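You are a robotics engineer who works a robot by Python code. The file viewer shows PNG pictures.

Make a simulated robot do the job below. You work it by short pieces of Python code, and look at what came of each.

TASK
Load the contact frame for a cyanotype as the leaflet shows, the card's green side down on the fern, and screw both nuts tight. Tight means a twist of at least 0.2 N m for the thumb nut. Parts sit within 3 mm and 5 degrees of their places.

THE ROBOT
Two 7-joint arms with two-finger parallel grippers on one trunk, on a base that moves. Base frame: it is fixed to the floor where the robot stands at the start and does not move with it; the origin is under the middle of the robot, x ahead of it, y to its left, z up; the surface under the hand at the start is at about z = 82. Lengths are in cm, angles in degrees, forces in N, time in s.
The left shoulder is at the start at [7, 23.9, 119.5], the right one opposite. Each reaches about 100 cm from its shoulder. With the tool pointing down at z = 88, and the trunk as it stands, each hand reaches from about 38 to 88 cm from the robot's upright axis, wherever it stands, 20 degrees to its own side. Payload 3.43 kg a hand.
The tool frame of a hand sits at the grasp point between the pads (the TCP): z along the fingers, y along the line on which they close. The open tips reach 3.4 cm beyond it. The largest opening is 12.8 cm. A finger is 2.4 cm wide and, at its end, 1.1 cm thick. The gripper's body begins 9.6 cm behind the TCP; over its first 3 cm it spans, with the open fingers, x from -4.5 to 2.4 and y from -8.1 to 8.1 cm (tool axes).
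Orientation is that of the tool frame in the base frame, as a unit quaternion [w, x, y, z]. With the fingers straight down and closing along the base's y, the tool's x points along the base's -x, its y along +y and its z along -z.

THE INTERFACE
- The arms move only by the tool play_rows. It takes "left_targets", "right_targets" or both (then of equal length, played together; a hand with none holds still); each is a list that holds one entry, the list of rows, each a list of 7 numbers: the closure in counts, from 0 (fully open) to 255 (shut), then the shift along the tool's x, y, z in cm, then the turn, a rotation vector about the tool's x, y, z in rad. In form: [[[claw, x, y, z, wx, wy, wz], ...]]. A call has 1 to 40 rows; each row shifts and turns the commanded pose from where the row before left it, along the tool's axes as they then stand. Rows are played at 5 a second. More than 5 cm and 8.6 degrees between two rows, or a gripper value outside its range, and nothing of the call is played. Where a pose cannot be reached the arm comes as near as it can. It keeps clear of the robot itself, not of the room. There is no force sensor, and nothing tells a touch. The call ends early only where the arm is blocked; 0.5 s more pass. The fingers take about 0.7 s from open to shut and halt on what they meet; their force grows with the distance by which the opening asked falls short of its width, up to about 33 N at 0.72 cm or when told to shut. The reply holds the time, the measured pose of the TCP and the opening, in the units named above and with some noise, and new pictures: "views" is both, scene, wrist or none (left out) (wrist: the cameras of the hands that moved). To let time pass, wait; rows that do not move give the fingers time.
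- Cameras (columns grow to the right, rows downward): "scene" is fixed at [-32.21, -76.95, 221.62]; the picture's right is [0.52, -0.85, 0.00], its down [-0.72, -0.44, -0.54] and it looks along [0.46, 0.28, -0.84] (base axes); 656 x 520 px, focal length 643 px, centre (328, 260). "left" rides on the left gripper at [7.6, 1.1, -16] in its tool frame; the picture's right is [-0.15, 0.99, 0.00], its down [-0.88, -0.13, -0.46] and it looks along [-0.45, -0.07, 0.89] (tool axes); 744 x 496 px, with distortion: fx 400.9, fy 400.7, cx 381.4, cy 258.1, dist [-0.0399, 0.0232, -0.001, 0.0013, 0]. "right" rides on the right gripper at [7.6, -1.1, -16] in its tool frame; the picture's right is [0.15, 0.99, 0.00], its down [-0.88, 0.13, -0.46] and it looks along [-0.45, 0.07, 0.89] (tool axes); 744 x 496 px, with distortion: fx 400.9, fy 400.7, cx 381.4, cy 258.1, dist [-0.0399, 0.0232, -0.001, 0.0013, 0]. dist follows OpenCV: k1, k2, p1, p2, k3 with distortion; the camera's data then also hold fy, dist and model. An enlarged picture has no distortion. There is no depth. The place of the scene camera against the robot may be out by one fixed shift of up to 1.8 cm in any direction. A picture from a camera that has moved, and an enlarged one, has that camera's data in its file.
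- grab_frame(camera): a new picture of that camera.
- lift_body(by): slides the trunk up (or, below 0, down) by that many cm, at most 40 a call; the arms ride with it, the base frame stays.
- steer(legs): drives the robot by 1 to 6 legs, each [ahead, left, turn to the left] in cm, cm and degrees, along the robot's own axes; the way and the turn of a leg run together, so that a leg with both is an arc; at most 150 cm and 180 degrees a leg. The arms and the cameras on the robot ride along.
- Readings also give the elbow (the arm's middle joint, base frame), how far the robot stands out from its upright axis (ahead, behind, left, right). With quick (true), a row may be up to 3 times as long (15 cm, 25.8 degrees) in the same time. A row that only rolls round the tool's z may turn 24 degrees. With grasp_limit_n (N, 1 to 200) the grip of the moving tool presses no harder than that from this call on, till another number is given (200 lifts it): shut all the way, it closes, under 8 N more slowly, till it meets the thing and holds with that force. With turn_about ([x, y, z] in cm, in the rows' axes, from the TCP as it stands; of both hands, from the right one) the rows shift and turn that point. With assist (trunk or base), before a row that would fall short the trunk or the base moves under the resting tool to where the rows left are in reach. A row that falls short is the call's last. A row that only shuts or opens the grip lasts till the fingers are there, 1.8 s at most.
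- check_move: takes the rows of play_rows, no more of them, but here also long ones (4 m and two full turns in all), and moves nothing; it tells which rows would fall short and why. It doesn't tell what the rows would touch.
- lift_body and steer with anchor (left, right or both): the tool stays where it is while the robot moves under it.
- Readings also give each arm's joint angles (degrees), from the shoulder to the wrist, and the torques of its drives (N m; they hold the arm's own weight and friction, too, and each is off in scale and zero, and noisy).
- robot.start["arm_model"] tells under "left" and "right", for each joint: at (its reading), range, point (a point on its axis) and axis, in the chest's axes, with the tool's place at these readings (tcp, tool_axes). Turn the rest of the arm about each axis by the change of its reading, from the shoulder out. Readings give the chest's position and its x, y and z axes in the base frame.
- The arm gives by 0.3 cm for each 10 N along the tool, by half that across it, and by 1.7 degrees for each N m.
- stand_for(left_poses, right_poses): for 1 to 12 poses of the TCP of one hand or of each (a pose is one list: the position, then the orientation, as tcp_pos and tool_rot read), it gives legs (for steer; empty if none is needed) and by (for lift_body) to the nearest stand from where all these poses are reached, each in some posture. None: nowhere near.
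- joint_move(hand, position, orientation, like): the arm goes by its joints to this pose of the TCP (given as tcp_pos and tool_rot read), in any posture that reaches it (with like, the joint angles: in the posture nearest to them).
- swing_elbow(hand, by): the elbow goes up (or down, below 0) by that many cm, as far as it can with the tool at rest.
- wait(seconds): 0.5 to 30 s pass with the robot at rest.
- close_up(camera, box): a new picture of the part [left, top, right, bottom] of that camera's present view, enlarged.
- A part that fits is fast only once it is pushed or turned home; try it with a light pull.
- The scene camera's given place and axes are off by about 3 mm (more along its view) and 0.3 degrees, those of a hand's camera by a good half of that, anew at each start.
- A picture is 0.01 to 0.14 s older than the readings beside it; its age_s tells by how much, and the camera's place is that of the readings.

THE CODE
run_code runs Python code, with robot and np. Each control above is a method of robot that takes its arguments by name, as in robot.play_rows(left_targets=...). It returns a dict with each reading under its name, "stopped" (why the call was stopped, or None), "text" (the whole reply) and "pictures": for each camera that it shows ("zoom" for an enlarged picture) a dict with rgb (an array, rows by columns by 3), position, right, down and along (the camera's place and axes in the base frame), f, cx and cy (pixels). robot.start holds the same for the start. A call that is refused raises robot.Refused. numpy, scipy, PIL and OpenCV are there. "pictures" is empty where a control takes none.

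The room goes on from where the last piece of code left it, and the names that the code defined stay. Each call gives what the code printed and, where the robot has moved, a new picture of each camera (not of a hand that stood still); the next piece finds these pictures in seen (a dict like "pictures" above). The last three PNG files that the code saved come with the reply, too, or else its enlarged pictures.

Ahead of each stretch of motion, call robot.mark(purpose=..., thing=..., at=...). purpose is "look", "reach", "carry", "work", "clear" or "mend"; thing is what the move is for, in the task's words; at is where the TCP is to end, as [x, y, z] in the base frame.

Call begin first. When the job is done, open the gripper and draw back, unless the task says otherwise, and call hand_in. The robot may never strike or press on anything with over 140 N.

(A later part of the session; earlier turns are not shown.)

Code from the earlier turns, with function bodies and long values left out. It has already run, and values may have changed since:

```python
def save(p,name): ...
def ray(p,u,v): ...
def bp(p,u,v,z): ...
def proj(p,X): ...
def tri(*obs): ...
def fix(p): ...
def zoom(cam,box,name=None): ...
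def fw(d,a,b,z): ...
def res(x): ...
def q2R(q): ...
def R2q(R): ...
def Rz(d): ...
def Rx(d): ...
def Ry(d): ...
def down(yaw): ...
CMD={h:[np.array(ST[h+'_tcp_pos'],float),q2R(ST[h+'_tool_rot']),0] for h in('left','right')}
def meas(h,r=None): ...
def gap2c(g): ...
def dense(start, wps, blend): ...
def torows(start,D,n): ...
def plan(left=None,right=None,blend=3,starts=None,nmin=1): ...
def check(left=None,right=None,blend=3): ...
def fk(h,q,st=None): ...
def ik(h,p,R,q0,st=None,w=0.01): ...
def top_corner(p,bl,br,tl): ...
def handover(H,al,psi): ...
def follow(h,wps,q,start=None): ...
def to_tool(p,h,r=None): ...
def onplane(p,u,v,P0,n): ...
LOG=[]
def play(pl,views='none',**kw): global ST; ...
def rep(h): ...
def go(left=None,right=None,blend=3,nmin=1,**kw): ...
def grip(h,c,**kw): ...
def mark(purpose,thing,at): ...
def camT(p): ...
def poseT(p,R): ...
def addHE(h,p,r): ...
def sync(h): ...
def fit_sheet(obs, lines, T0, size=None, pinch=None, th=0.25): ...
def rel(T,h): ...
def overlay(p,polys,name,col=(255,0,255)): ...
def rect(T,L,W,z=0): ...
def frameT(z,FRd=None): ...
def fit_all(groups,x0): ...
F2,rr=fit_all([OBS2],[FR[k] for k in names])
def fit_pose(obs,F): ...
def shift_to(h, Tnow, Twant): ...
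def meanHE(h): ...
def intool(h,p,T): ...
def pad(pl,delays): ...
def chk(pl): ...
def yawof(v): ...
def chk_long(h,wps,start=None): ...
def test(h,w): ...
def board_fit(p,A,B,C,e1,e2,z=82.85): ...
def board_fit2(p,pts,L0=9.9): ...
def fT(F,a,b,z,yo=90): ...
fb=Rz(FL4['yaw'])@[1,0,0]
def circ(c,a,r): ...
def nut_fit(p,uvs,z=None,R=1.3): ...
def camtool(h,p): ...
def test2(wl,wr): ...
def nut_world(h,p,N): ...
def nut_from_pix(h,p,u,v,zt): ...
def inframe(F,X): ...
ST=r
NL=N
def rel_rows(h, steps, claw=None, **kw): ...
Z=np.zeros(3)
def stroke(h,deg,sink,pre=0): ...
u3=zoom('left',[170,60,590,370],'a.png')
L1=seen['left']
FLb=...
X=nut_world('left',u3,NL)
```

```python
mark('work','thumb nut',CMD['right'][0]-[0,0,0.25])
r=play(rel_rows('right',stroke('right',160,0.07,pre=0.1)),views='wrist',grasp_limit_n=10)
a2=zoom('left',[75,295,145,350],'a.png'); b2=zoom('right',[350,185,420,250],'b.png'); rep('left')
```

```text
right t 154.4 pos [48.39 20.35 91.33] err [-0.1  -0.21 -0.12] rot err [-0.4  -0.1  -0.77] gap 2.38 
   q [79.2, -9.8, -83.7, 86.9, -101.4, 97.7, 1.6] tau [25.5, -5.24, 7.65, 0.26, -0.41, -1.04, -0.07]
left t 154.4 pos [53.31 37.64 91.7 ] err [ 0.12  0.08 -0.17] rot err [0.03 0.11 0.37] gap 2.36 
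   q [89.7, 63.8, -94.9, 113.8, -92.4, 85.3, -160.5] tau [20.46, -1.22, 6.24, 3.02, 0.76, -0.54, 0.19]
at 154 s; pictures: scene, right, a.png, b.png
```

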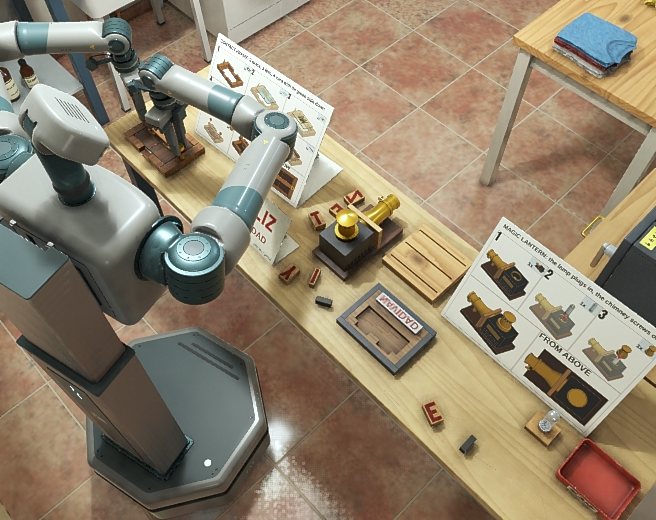

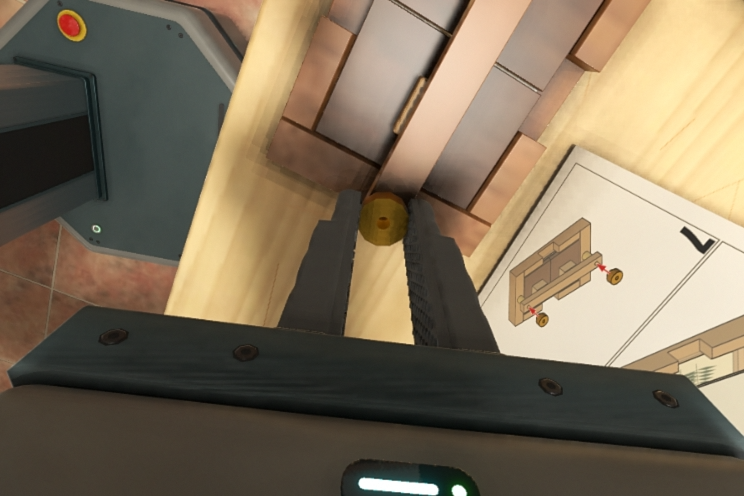

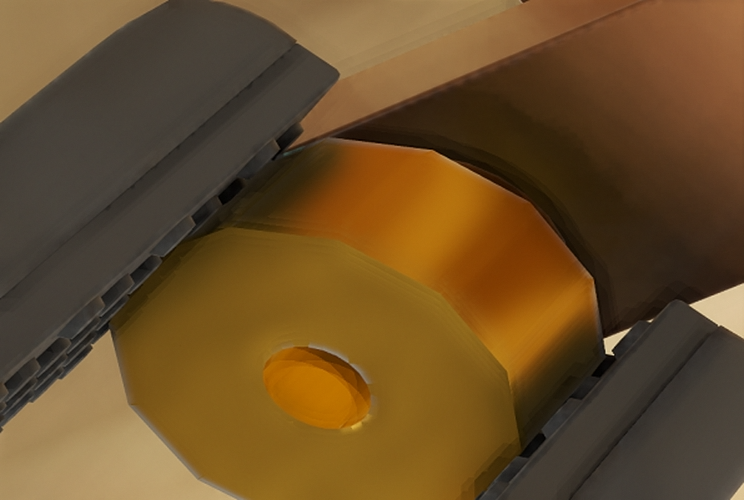

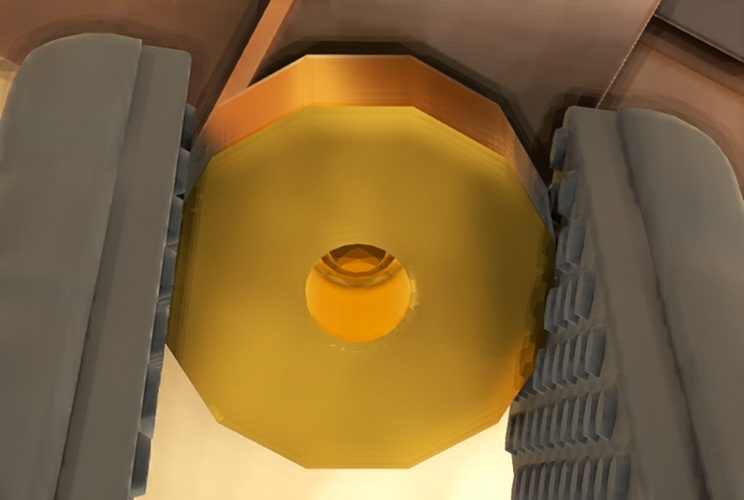

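```python
r=play(rel_rows('right',stroke('right',158,0.12)),views='wrist')
a3=zoom('left',[75,295,145,350],'a.png'); b3=zoom('right',[350,185,420,250],'b.png'); rep('left'); s3=zoom('scene',[125,105,205,175],'c.png')
```

```text
right t 156.4 pos [48.53 20.5  91.25] err [ 0.04 -0.06 -0.08] rot err [-0.19  0.12 -0.1 ] gap 2.38 
   q [78.0, -9.9, -82.9, 86.7, -102.6, 98.1, 158.5] tau [24.67, -2.66, 6.17, -0.39, -0.59, 0.48, -0.05]
left t 156.4 pos [53.3  37.52 91.67] err [ 0.11 -0.04 -0.2 ] rot err [0.03 0.11 0.37] gap 2.36 
   q [89.4, 63.7, -95.1, 113.8, -92.7, 85.0, -160.4] tau [19.04, 0.38, 5.87, 2.28, 0.43, -0.28, 0.15]
at 156 s; pictures: scene, right, a.png, b.png, c.png
```

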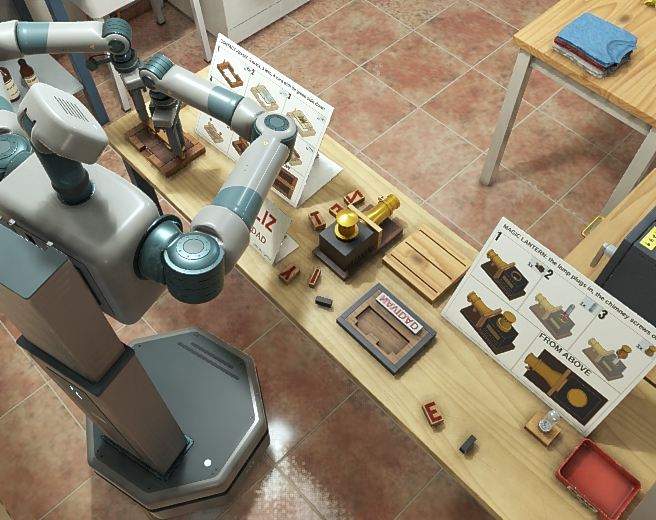

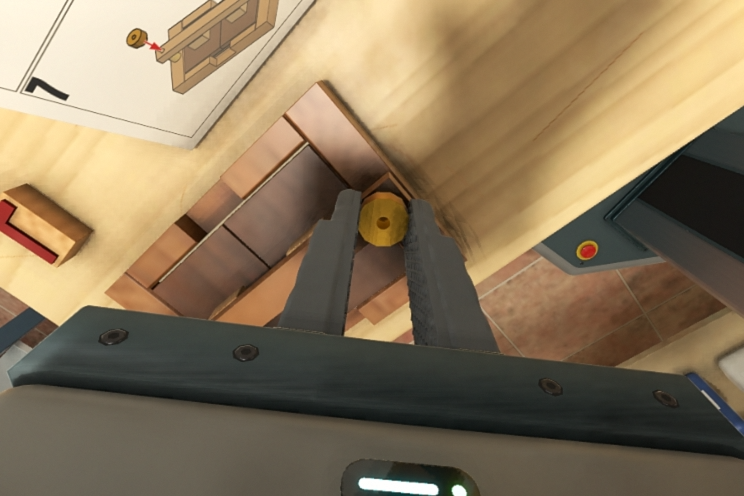

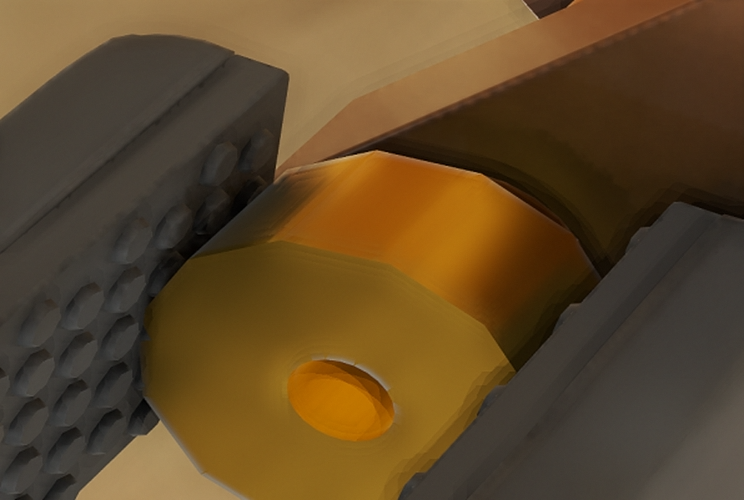

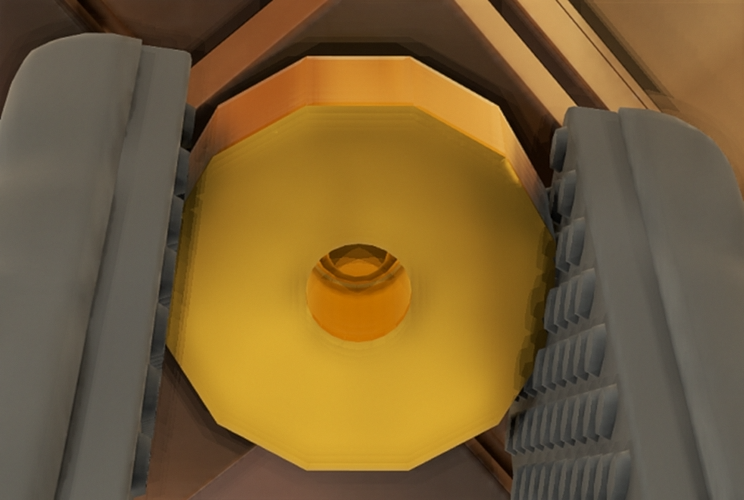

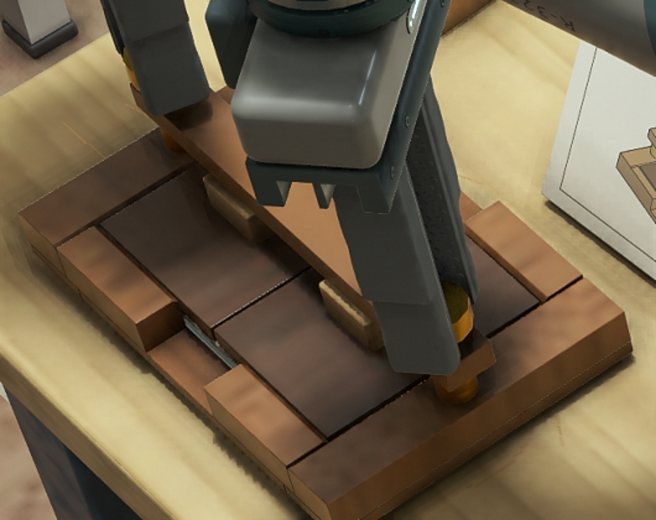

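```python
COPEN=round(gap2c(3.5))
def rewind(h,deg,lift=0.0,lat=Z):
    st=stroke(h,-deg,0); n=len(st)
    steps=[(Z,0,COPEN)]+[(np.array([0,0,lift/n])+np.array(lat)/n,s[1],COPEN) for s in st]
    return rel_rows(h,steps)
mark('work','thumb nut',CMD['left'][0])
pl_=rewind('left',330)
if chk(pl_):
    r=play(pl_,views='wrist')
    c1=zoom('left',[335,185,425,260],'a.png'); c2=zoom('right',[20,150,220,340],'b.png')
```

```text
17 every row is in reach
left t 160.6 pos [53.27 37.58 91.67] err [ 0.08  0.02 -0.2 ] rot err [-0.1   0.06  0.07] gap 3.56 
   q [85.7, 63.7, -90.5, 113.7, -93.7, 86.7, 169.3] tau [18.16, 2.1, 5.05, 1.96, -0.31, -0.03, 0.24]
at 161 s; pictures: scene, left, a.png, b.png
```

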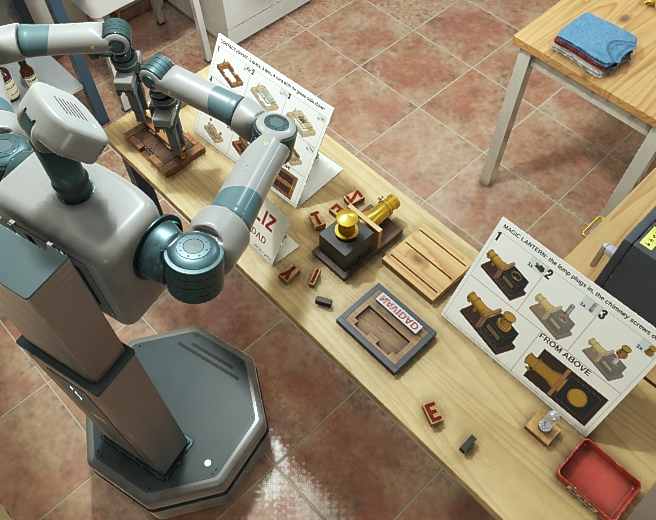

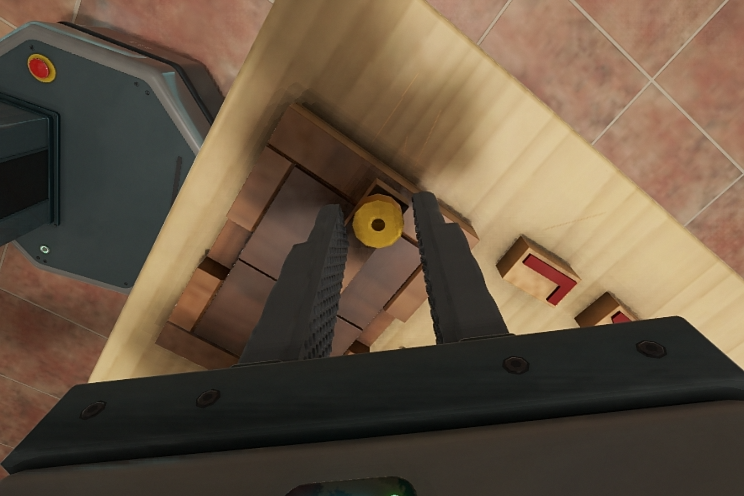

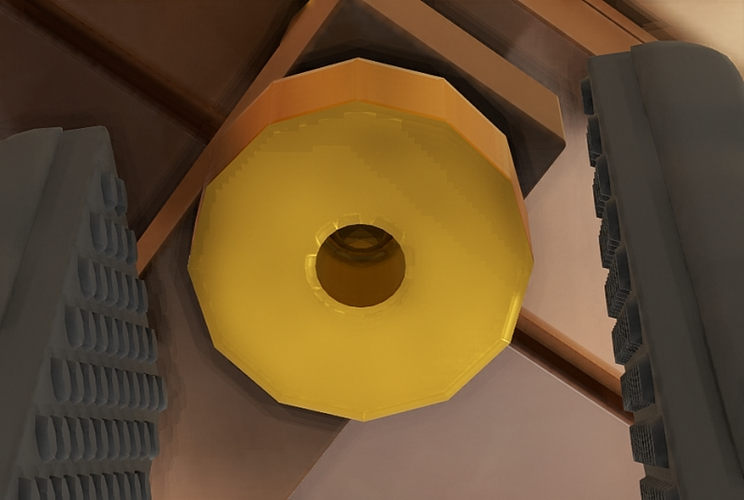

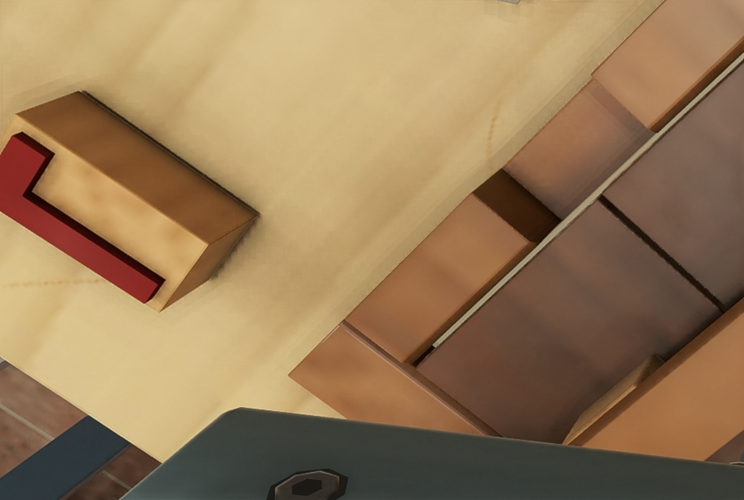

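```python
vs=[(359,100),(442,119),(507,178),(534,262),(514,345),(452,401),(366,421),(281,404),(215,348),(188,266),(208,182),(272,121)]
c,ph_=nut_fit(c1,vs); intool('left',c1,poseT(c,CMD['left'][1])); print('flat err',((ph_+15-yawof(CMD['left'][1][:,1])+15)%30)-15)
mark('work','thumb nut',CMD['left'][0]-[0,0,0.25])
r=grip('left',255,grasp_limit_n=10)
pl_=rel_rows('left',stroke('left',330,0.17,pre=0.08))
if chk(pl_):
    r=play(pl_,views='wrist'); rep('right')
    c1=zoom('left',[345,190,415,255],'a.png'); u3=zoom('left',[170,60,590,370],'b.png')
```

```text
nut [53.05 37.45 89.14] R 1.3 vertex dir 21.9 rms 2.33
in tool [ 0.05 -0.17  2.57] [-0.06  0.06  0.15]
flat err 7.877803022843999
left t 161.8 pos [53.38 37.48 91.76] err [ 0.19 -0.08 -0.11] rot err [-0.35  0.08  0.07] gap 2.51 
   q [85.7, 63.7, -90.4, 113.6, -93.4, 86.8, 169.1] tau [17.72, 3.67, 5.47, 1.58, -0.5, -0.03, 0.2]
17 every row is in reach
left t 165.7 pos [53.04 37.52 91.55] err [-0.15 -0.04 -0.07] rot err [0.14 0.08 0.04] gap 2.39 
   q [89.8, 63.6, -95.3, 113.9, -92.6, 85.2, -160.5] tau [18.16, -2.44, 5.88, 3.09, 0.7, -1.23, 0.16]
right t 165.7 pos [48.54 20.5  91.24] err [ 0.05 -0.06 -0.09] rot err [ 0.   0.  -0.1] gap 2.38 
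   q [78.3, -9.9, -82.6, 86.7, -102.4, 98.4, 158.5] tau [24.28, -2.45, 5.79, -0.04, -0.08, 0.29, -0.09]
at 166 s; pictures: scene, left, a.png, b.png
```

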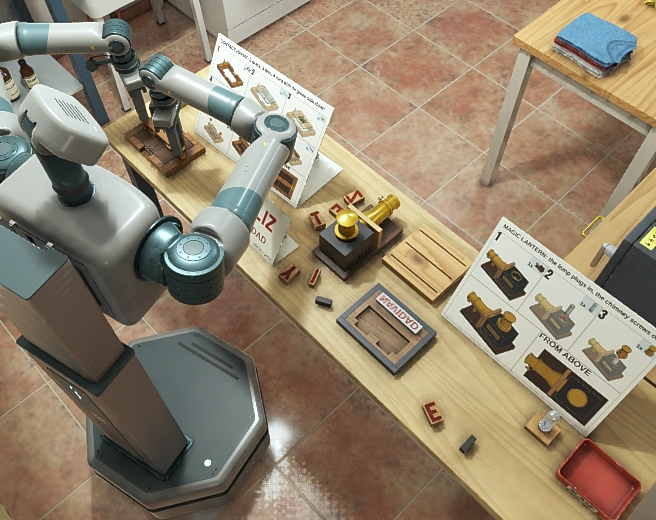

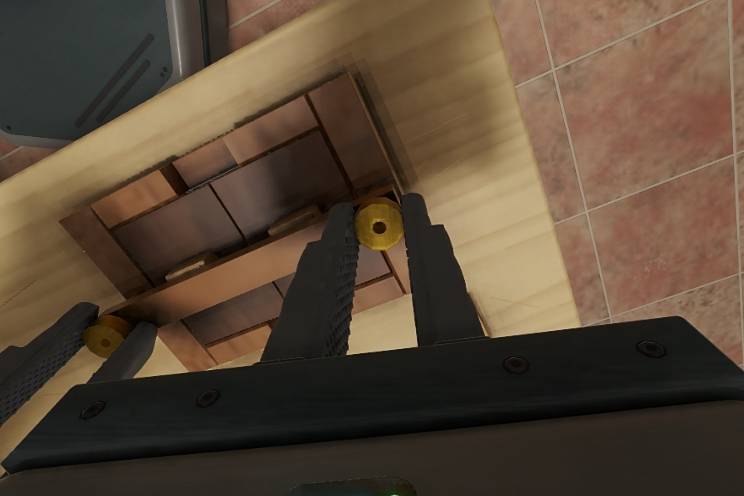

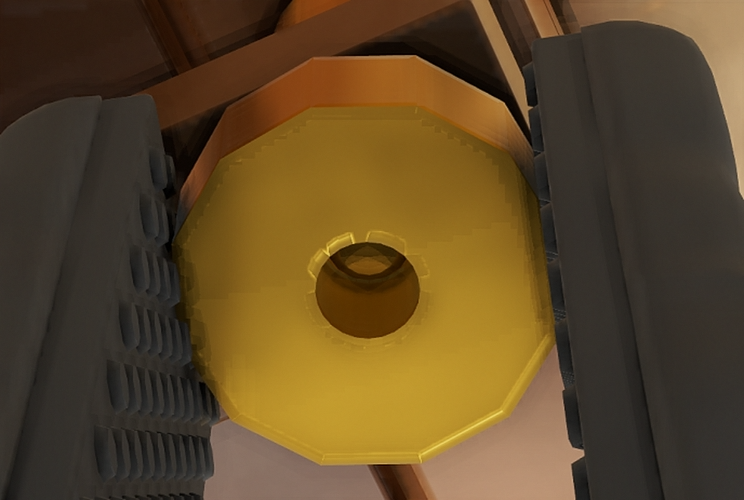

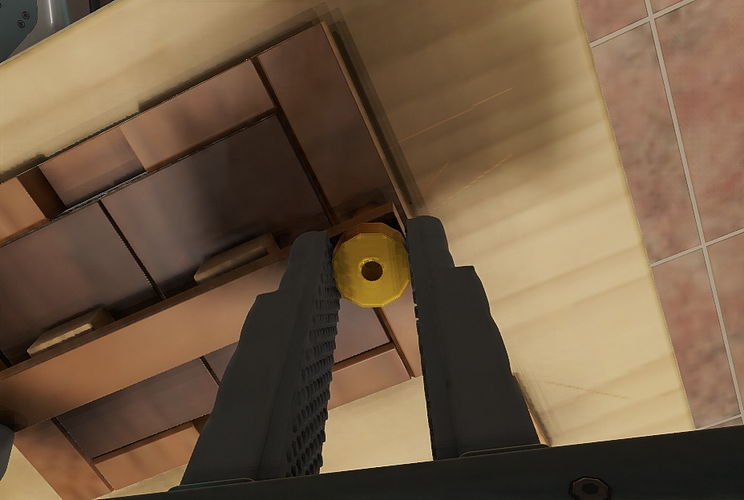

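```python
mark('work','thumb nut',CMD['right'][0]-[0,0,0.13])
pl_=rewind('right',320,lift=0.05)
if chk(pl_):
    r=play(pl_,views='wrist')
    b0=zoom('right',[350,185,420,250],'a.png')
    r=grip('right',255,grasp_limit_n=10)
    pl_=rel_rows('right',stroke('right',320,0.14))
    if chk(pl_):
        r=play(pl_,views='wrist'); rep('left')
        b1=zoom('right',[350,185,420,250],'b.png'); a3=zoom('left',[70,295,150,355],'c.png')
```

```text
16 every row is in reach
right t 169.7 pos [48.56 20.43 91.11] err [ 0.07 -0.13 -0.27] rot err [-0.39  0.13 -0.15] gap 3.55 
   q [87.8, -9.8, -93.7, 86.4, -92.1, 86.8, -159.9] tau [26.83, -1.59, 7.07, -1.07, 0.1, 0.04, -0.09]
right t 171.0 pos [48.61 20.4  91.1 ] err [ 0.12 -0.16 -0.28] rot err [-0.5  -0.1  -0.31] gap 2.42 
   q [87.9, -9.9, -93.8, 86.4, -92.2, 86.8, -159.8] tau [25.62, -3.26, 7.05, -0.33, 0.79, -0.09, -0.05]
15 every row is in reach
right t 174.5 pos [48.56 20.56 91.07] err [ 0.07  0.   -0.17] rot err [-0.26  0.02 -0.26] gap 2.39 
   q [78.4, -10.0, -83.7, 86.3, -102.2, 97.6, 158.7] tau [25.46, -5.53, 7.27, 0.17, -0.13, -0.31, 0.01]
left t 174.5 pos [53.25 37.61 91.61] err [ 0.06  0.05 -0.01] rot err [ 0.22 -0.06  0.4 ] gap 2.39 
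   q [89.5, 63.7, -95.5, 114.0, -93.1, 84.8, -160.1] tau [17.23, -1.18, 4.8, 2.93, 1.32, -0.68, 0.15]
at 175 s; pictures: scene, a.png, b.png, c.png
```

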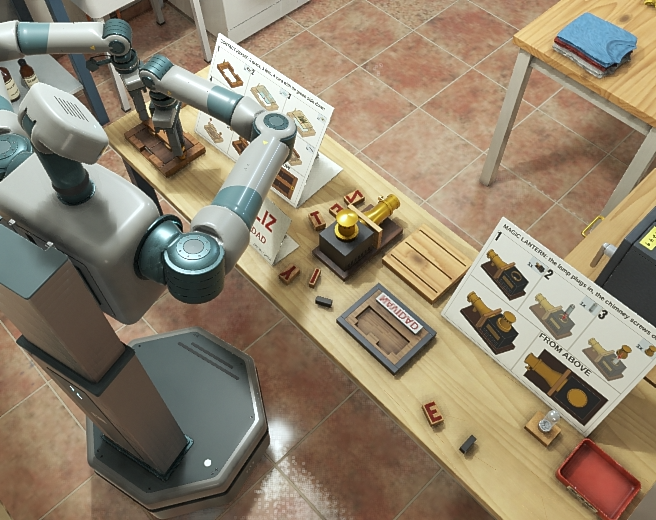

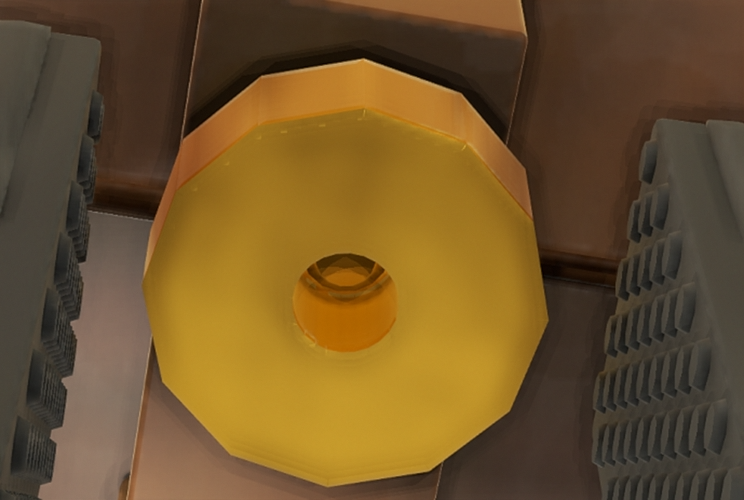

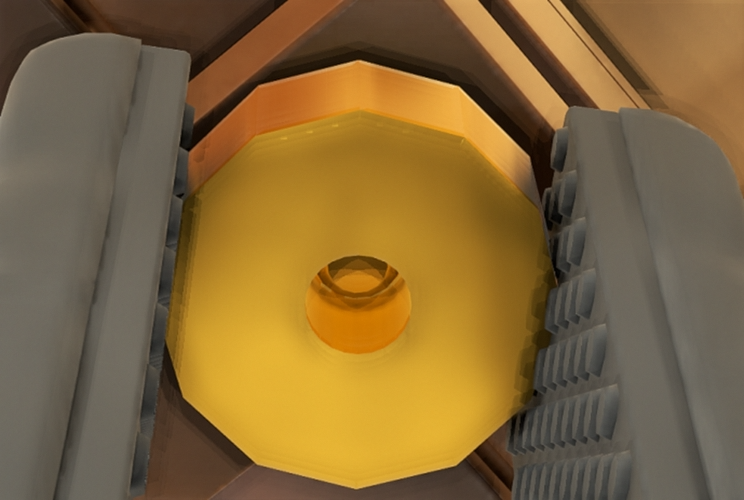

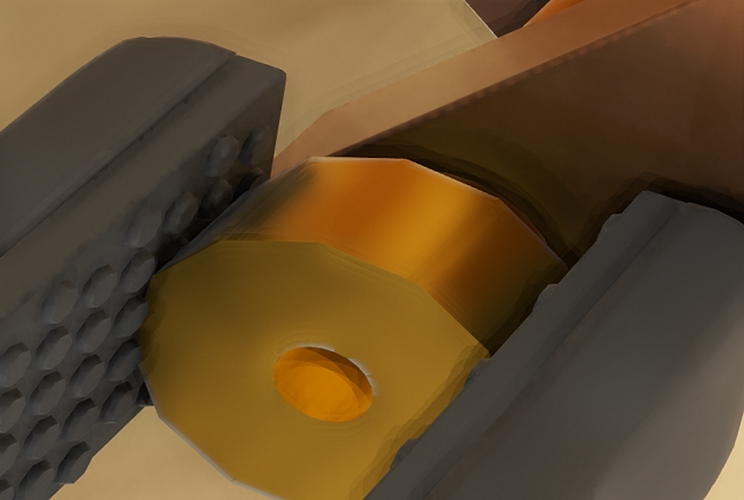

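```python
def force(h,tau,free,st=None):
    st=st or ST; p,R,pts,axs=fk(h,st[h+'_joint angles'],st); tip=p+R@[0,0,3]
    J=np.array([np.cross(axs[i],tip-pts[i])/100 for i in range(6)]); w=1/np.array([.7,.7,.35,.3,.12,.12])
    return np.linalg.lstsq(J*w[:,None],-(np.array(tau[:6])-np.array(free[:6]))*w,rcond=None)[0]
freeL=[19.6,1.5,6.0,2.1,-0.15,-0.17]; freeR=[26.2,-2.0,7.0,-0.5,0.05,0.0]
print('on left',force('left',ST['left_joint torques'],freeL),'on right',force('right',ST['right_joint torques'],freeR))
for lg in LOG[-8:]:
    print(lg['t'],force('left',lg['left_joint torques'],freeL,lg),force('right',lg['right_joint torques'],freeR,lg),lg['left_joint torques'][6],lg['right_joint torques'][6],lg['left_finger_gap'],lg['right_finger_gap'])
L7=[(lg['left_joint angles'][6],lg['left_joint torques'][6]) for lg in LOG]; R7=[lg['right_joint torques'][6] for lg in LOG]
print('left j7',np.mean([x[1] for x in L7[-25:]]),np.std([x[1] for x in L7[-25:]]),'right j7',np.mean(R7[-25:]),np.std(R7[-25:]))
```

```text
on left [2.43 4.6  3.44] on right [ 0.31 -1.74 -0.04]
154.4 [ 1.49  3.29 -1.25] [-0.51 -4.38  0.6 ] 0.19 -0.07 2.36 2.38
156.4 [1.1  1.54 0.26] [-1.53  1.11  1.85] 0.15 -0.05 2.36 2.38
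160.6 [-0.05 -0.75  2.66] [-0.53  1.55  1.75] 0.24 -0.14 3.56 2.38
161.8 [-0.57 -1.46  2.32] [-0.25  2.33  2.22] 0.2 -0.11 2.51 2.38
165.7 [-0.32  5.25  2.8 ] [0.14 0.79 2.79] 0.16 -0.09 2.39 2.38
169.7 [0.04 3.09 3.14] [-0.29  0.23 -0.58] 0.21 -0.09 2.39 3.55
171.0 [-0.09  3.4   2.91] [ 2.31 -0.05  0.07] 0.22 -0.05 2.39 2.42
174.5 [2.43 4.6  3.44] [ 0.31 -1.74 -0.04] 0.15 0.01 2.39 2.39
left j7 0.2 0.036 right j7 -0.08600000000000002 0.04698936049788292
at 175 s; pictures: none, as the robot has not moved
```

```python
def cycle(h,deg,lift=0.0,lat=Z,lim=8,sink=0.09,fwd=None):
    mark('work','thumb nut',CMD[h][0]+lat+[0,0,lift-sink])
    pl_=rewind(h,deg,lift=lift,lat=lat)
    r=play_q(pl_)
    r=play_q({h:([[255,0,0,0,0,0,0]],[[CMD[h][0],CMD[h][1],255]])},grasp_limit_n=lim); g0=ST[h+'_finger_gap']
    r=play_q(rel_rows(h,stroke(h,fwd or deg,sink)))
    print(h,'t',ST['t'],'z',ST[h+'_tcp_pos'][2],'gap',g0,'->',ST[h+'_finger_gap'],'j7',ST[h+'_joint angles'][6],'tau7',ST[h+'_joint torques'][6],'FL',force('left',ST['left_joint torques'],freeL),'FR',force('right',ST['right_joint torques'],freeR))
def play_q(pl,**kw):
    global ST
    r=robot.play_rows(**{h+'_targets':[v[0]] for h,v in pl.items()},views='none',**kw); ST=r; LOG.append(r)
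    for h,v in pl.items(): CMD[h]=list(v[1][-1])
    if r['stopped']: raise RuntimeError(r['text'])
    return r
cycle('left',325,lift=0.12,lat=np.array([0.04,0.16,0]))
cycle('right',320,lift=0.08)
c1=zoom('left',[345,190,415,255],'a.png'); b1=zoom('right',[350,185,420,250],'b.png'); s3=zoom('scene',[125,105,205,175],'c.png')
```

```text
left t 183.2 z 91.52 gap 2.47 -> 2.36 j7 -161.2 tau7 0.18 FL [ 0.39 -5.09  0.66] FR [ 2.94  2.89 -0.94]
right t 191.8 z 91.18 gap 2.42 -> 2.4 j7 159.1 tau7 -0.05 FL [ 0.4  -3.35  2.48] FR [ 1.36  2.98 -1.21]
at 192 s; pictures: scene, a.png, b.png, c.png
```

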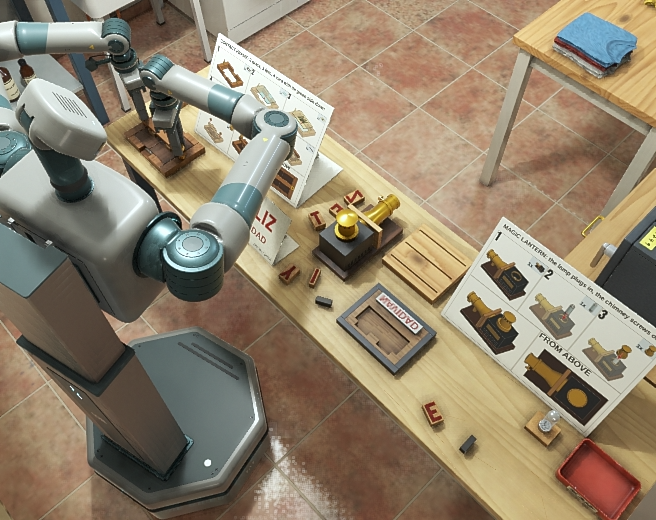

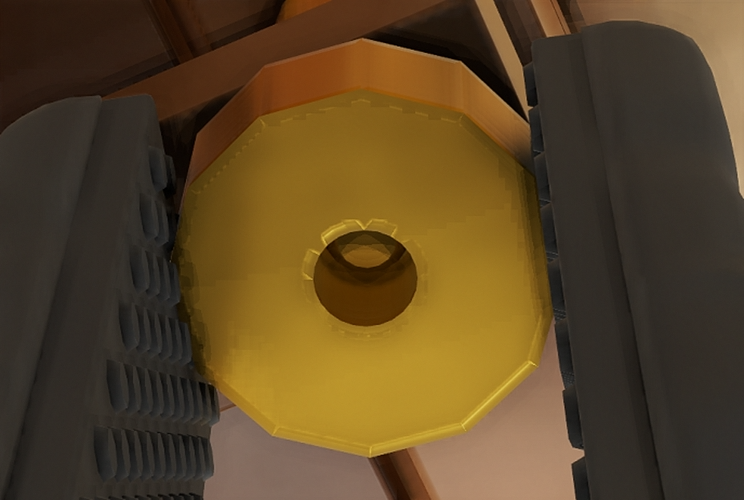

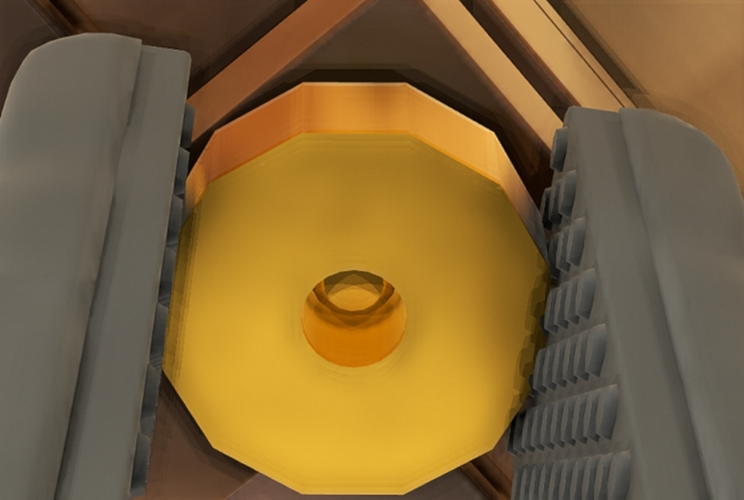

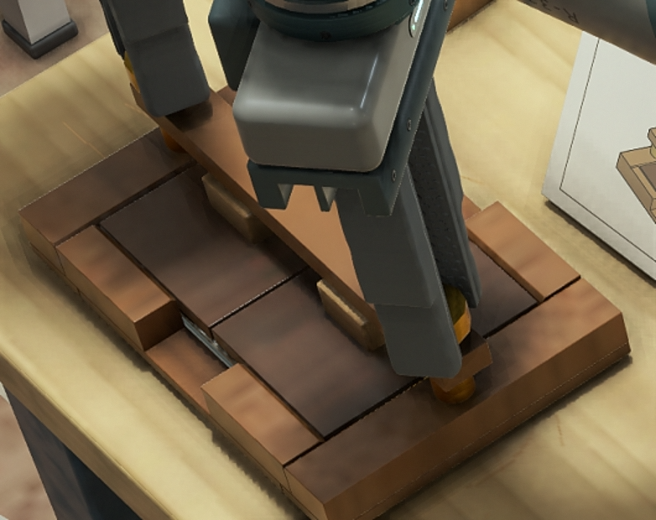

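```python
seated={'left':False,'right':False}; base7={'left':0.20,'right':-0.09}
def tq(h): return (base7[h]-ST[h+'_joint torques'][6])*(1 if h=='left' else -1)
for k in range(2):
    cycle('left',325,lift=0.0,lat=np.array([-0.01,-0.08,0]) if k==0 else Z); seated['left']=tq('left')>0.12
    if seated['left']: break
    cycle('right',320,lift=0.0,lat=np.array([0.04,0.03,0]) if k==0 else Z); seated['right']=tq('right')>0.12
    if seated['right']: break
print(seated)
c1=zoom('left',[345,190,415,255],'a.png'); b1=zoom('right',[350,185,420,250],'b.png'); a3=zoom('left',[70,295,150,355],'c.png')
```

```text
left t 200.6 z 91.44 gap 2.49 -> 2.38 j7 -161.1 tau7 0.12 FL [0.98 2.73 5.98] FR [ 2.98  1.28 -0.79]
right t 209.2 z 91.06 gap 2.42 -> 2.38 j7 159.2 tau7 -0.07 FL [0.55 2.   5.35] FR [-3.07 -3.09 -0.15]
left t 218.0 z 91.32 gap 2.47 -> 2.35 j7 -160.8 tau7 0.08 FL [0.63 2.54 2.55] FR [ 1.73 -0.07 -0.63]
{'left': True, 'right': False}
at 218 s; pictures: scene, a.png, b.png, c.png
```

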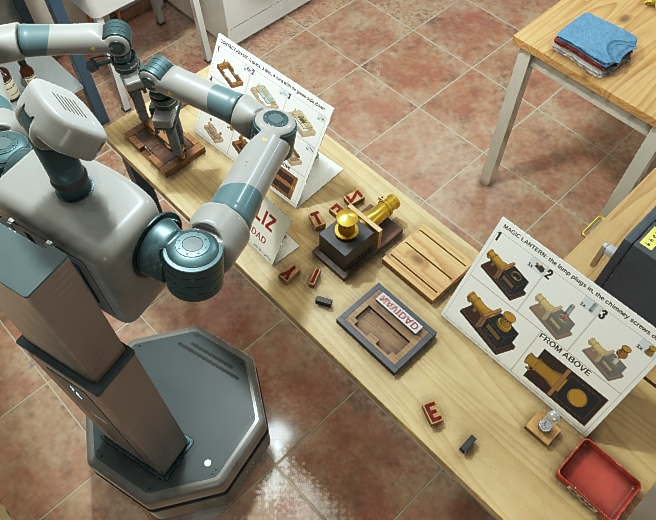

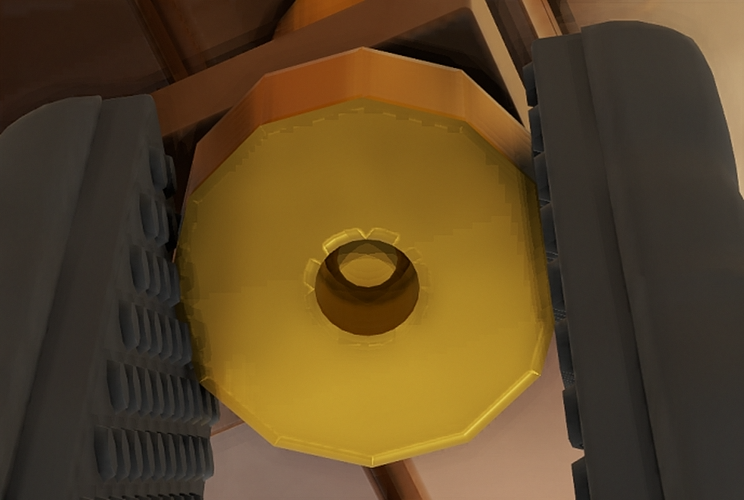

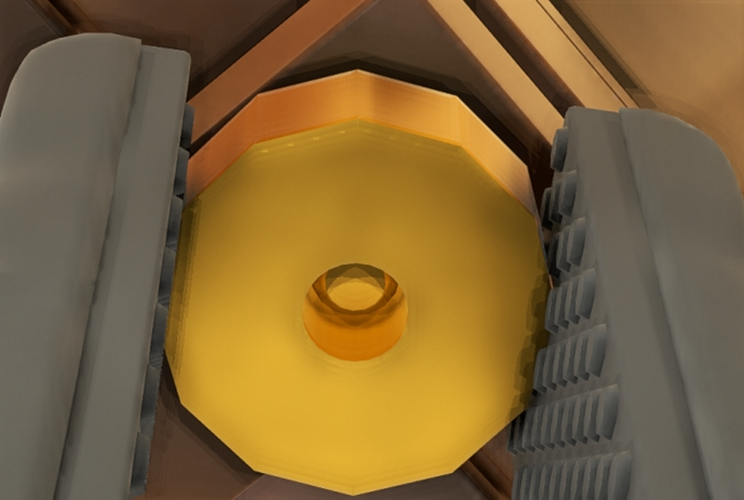

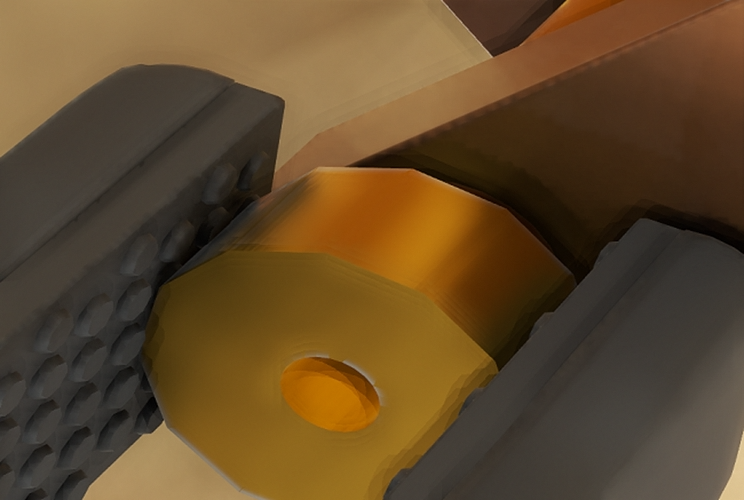

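```python
n0=len(LOG)
cycle('right',320,lift=0.0,lat=np.array([-0.02,-0.02,0]))
print([lg['left_joint torques'][6] for lg in LOG[n0:]],[lg['right_joint torques'][6] for lg in LOG[n0:]])
b1=zoom('right',[350,185,420,250],'b.png'); a3=zoom('left',[70,295,150,355],'c.png')
```

```text
right t 227.0 z 90.87 gap 2.47 -> 2.41 j7 159.0 tau7 -0.01 FL [ 0.62 -0.16  2.65] FR [ 3.24  0.42 -0.44]
[0.15, 0.17, 0.2] [-0.11, -0.07, -0.01]
at 227 s; pictures: scene, b.png, c.png
```

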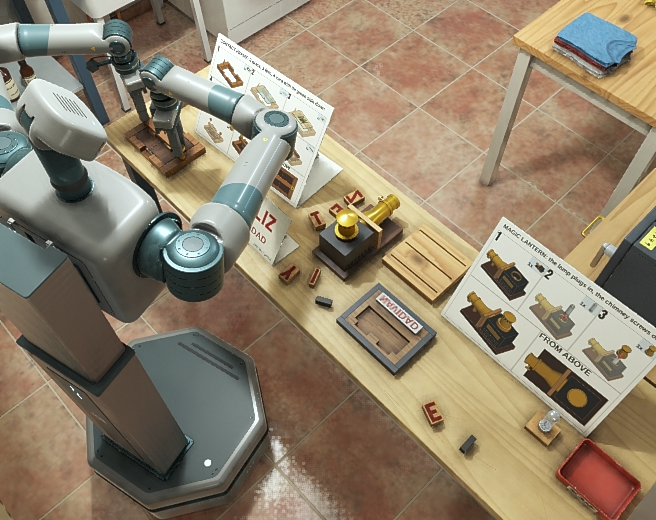

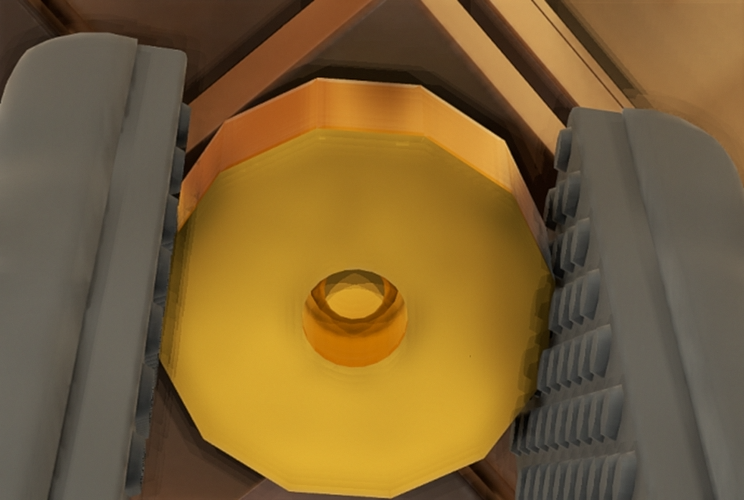

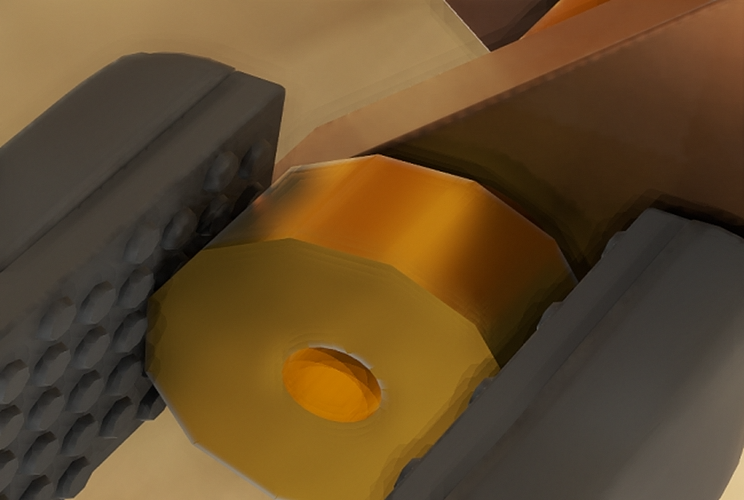

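```python
mark('work','thumb nut',CMD['right'][0])
play_q({'right':([[255,0,0,0,0,0,0]],[[CMD['right'][0],CMD['right'][1],255]])},grasp_limit_n=28)
print('grip',ST['right_finger_gap'],ST['right_joint angles'][6],ST['right_joint torques'][6])
b0=zoom('right',[350,185,420,250],'a.png')
for k in range(3):
    play_q(rel_rows('right',[(Z,3.5),(Z,0)]))
    print(ST['t'],ST['right_finger_gap'],ST['right_joint angles'][6],'twist',round(tq('right'),2))
    if tq('right')>0.32: break
b1=zoom('right',[350,185,420,250],'b.png')
```

```text
grip 2.38 159.1 -0.16
227.8 2.35 161.6 twist 0.29
228.5 2.35 165.4 twist 0.31
229.2 2.34 168.8 twist 0.32
at 229 s; pictures: scene, right, a.png, b.png
```

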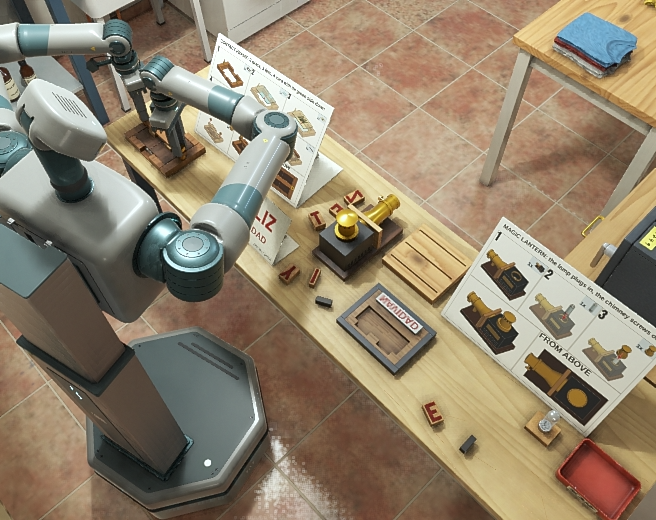

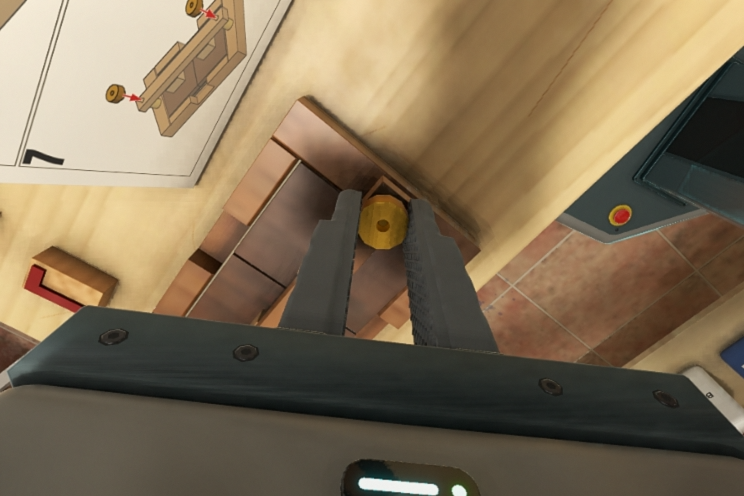

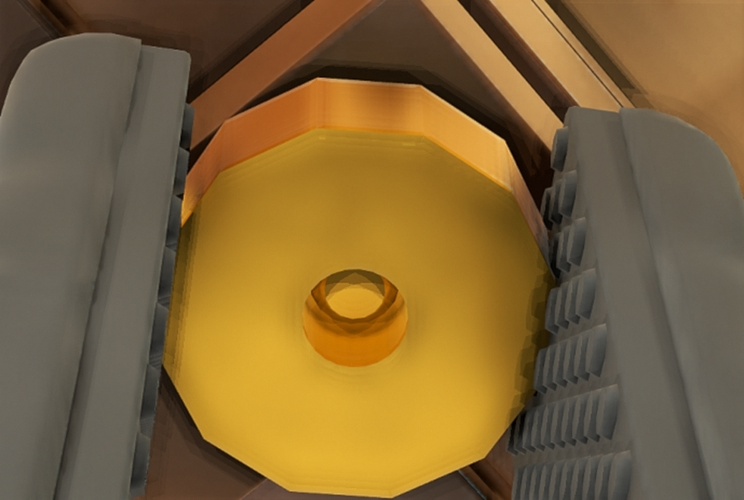

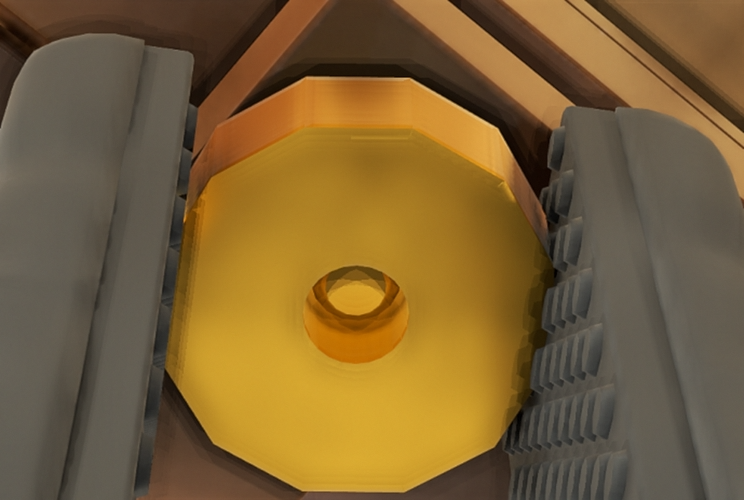

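```python
mark('work','thumb nut',CMD['left'][0])
play_q(rewind('left',90))
print('free',ST['left_joint torques'][6],'right twist',round(tq('right'),2))
play_q({'left':([[255,0,0,0,0,0,0]],[[CMD['left'][0],CMD['left'][1],255]])},grasp_limit_n=32)
print('grip',ST['left_finger_gap'],ST['left_joint angles'][6],round(tq('left'),2))
cs=[zoom('left',[335,185,425,260],'a.png')]
for k in range(6):
    play_q(rel_rows('left',[(Z,4),(Z,0)]))
    print(ST['t'],ST['left_finger_gap'],ST['left_joint angles'][6],'twist',round(tq('left'),2),'right',round(tq('right'),2))
    cs.append(zoom('left',[335,185,425,260]))
    if tq('left')>0.38: break
save(cs[-1],'b.png')
```

```text
free 0.16 right twist -0.01
grip 2.3 -70.9 -0.02
232.4 2.3 -74.6 twist 0.12 right 0.1
233.0 2.3 -78.6 twist 0.11 right 0.05
233.9 2.3 -82.9 twist 0.16 right 0.03
234.6 2.3 -86.8 twist 0.17 right -0.0
235.2 2.3 -90.8 twist 0.15 right 0.03
235.8 2.3 -94.8 twist 0.17 right 0.03
at 236 s; pictures: scene, left, a.png, b.png
```

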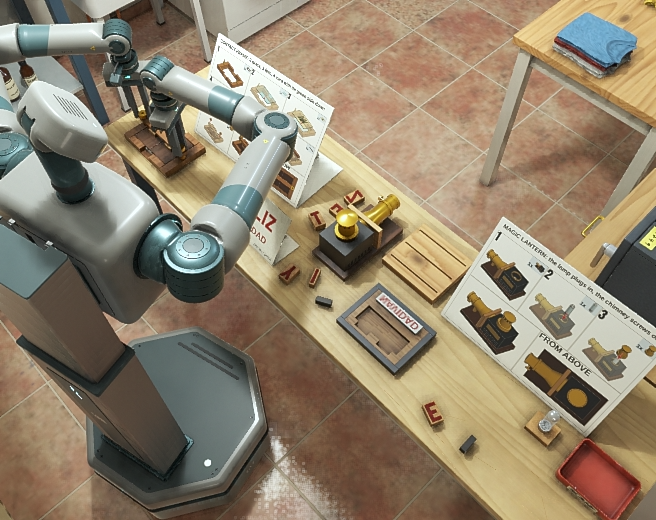

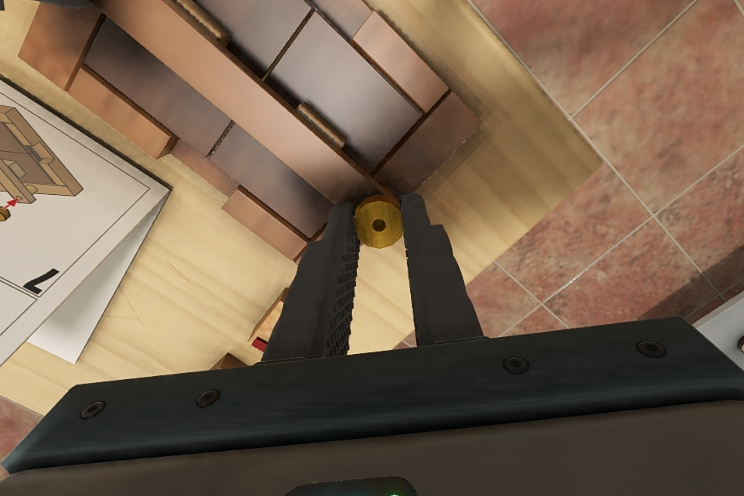

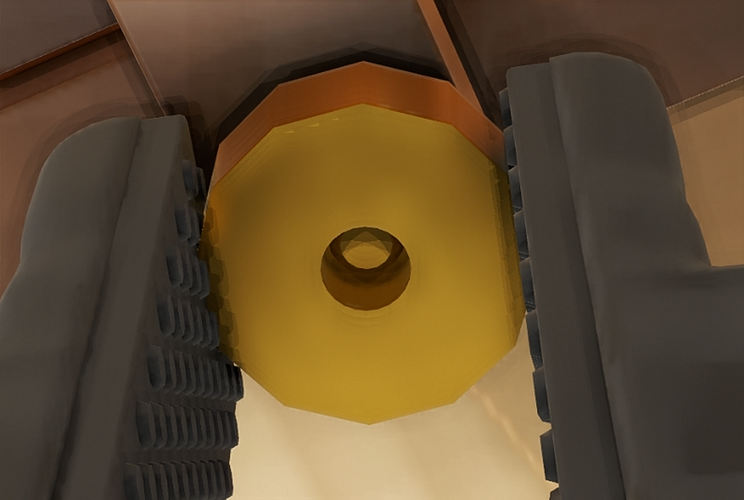

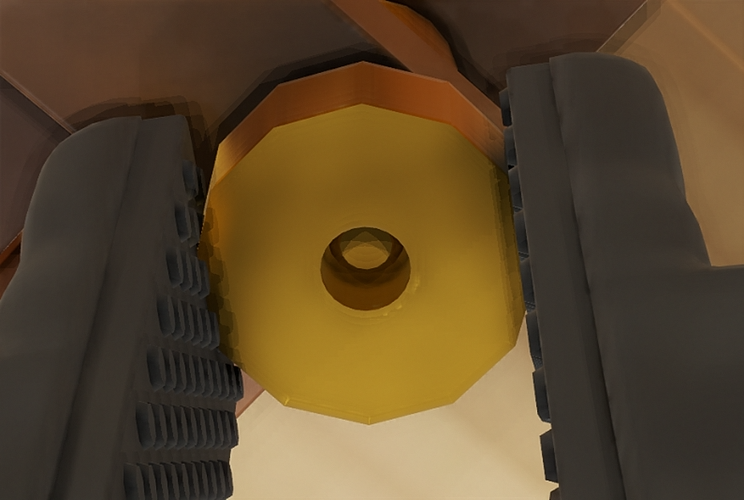

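```python
for k,a in enumerate((24,18,15,12)):
    play_q(rel_rows('left',[(Z,a/2),(Z,a/2),(Z,0)]))
    print(ST['t'],ST['left_finger_gap'],ST['left_joint angles'][6],'twist',round(tq('left'),2),'right',round(tq('right'),2))
    cs.append(zoom('left',[335,185,425,260]))
    if tq('left')>0.37: break
save(cs[-1],'b.png')
```

```text
236.7 2.3 -118.7 twist 0.19 right 0.19
237.6 2.3 -136.7 twist 0.24 right 0.12
238.5 2.3 -151.6 twist 0.27 right 0.02
239.4 2.3 -163.6 twist 0.31 right -0.0
at 239 s; pictures: scene, left, b.png
```

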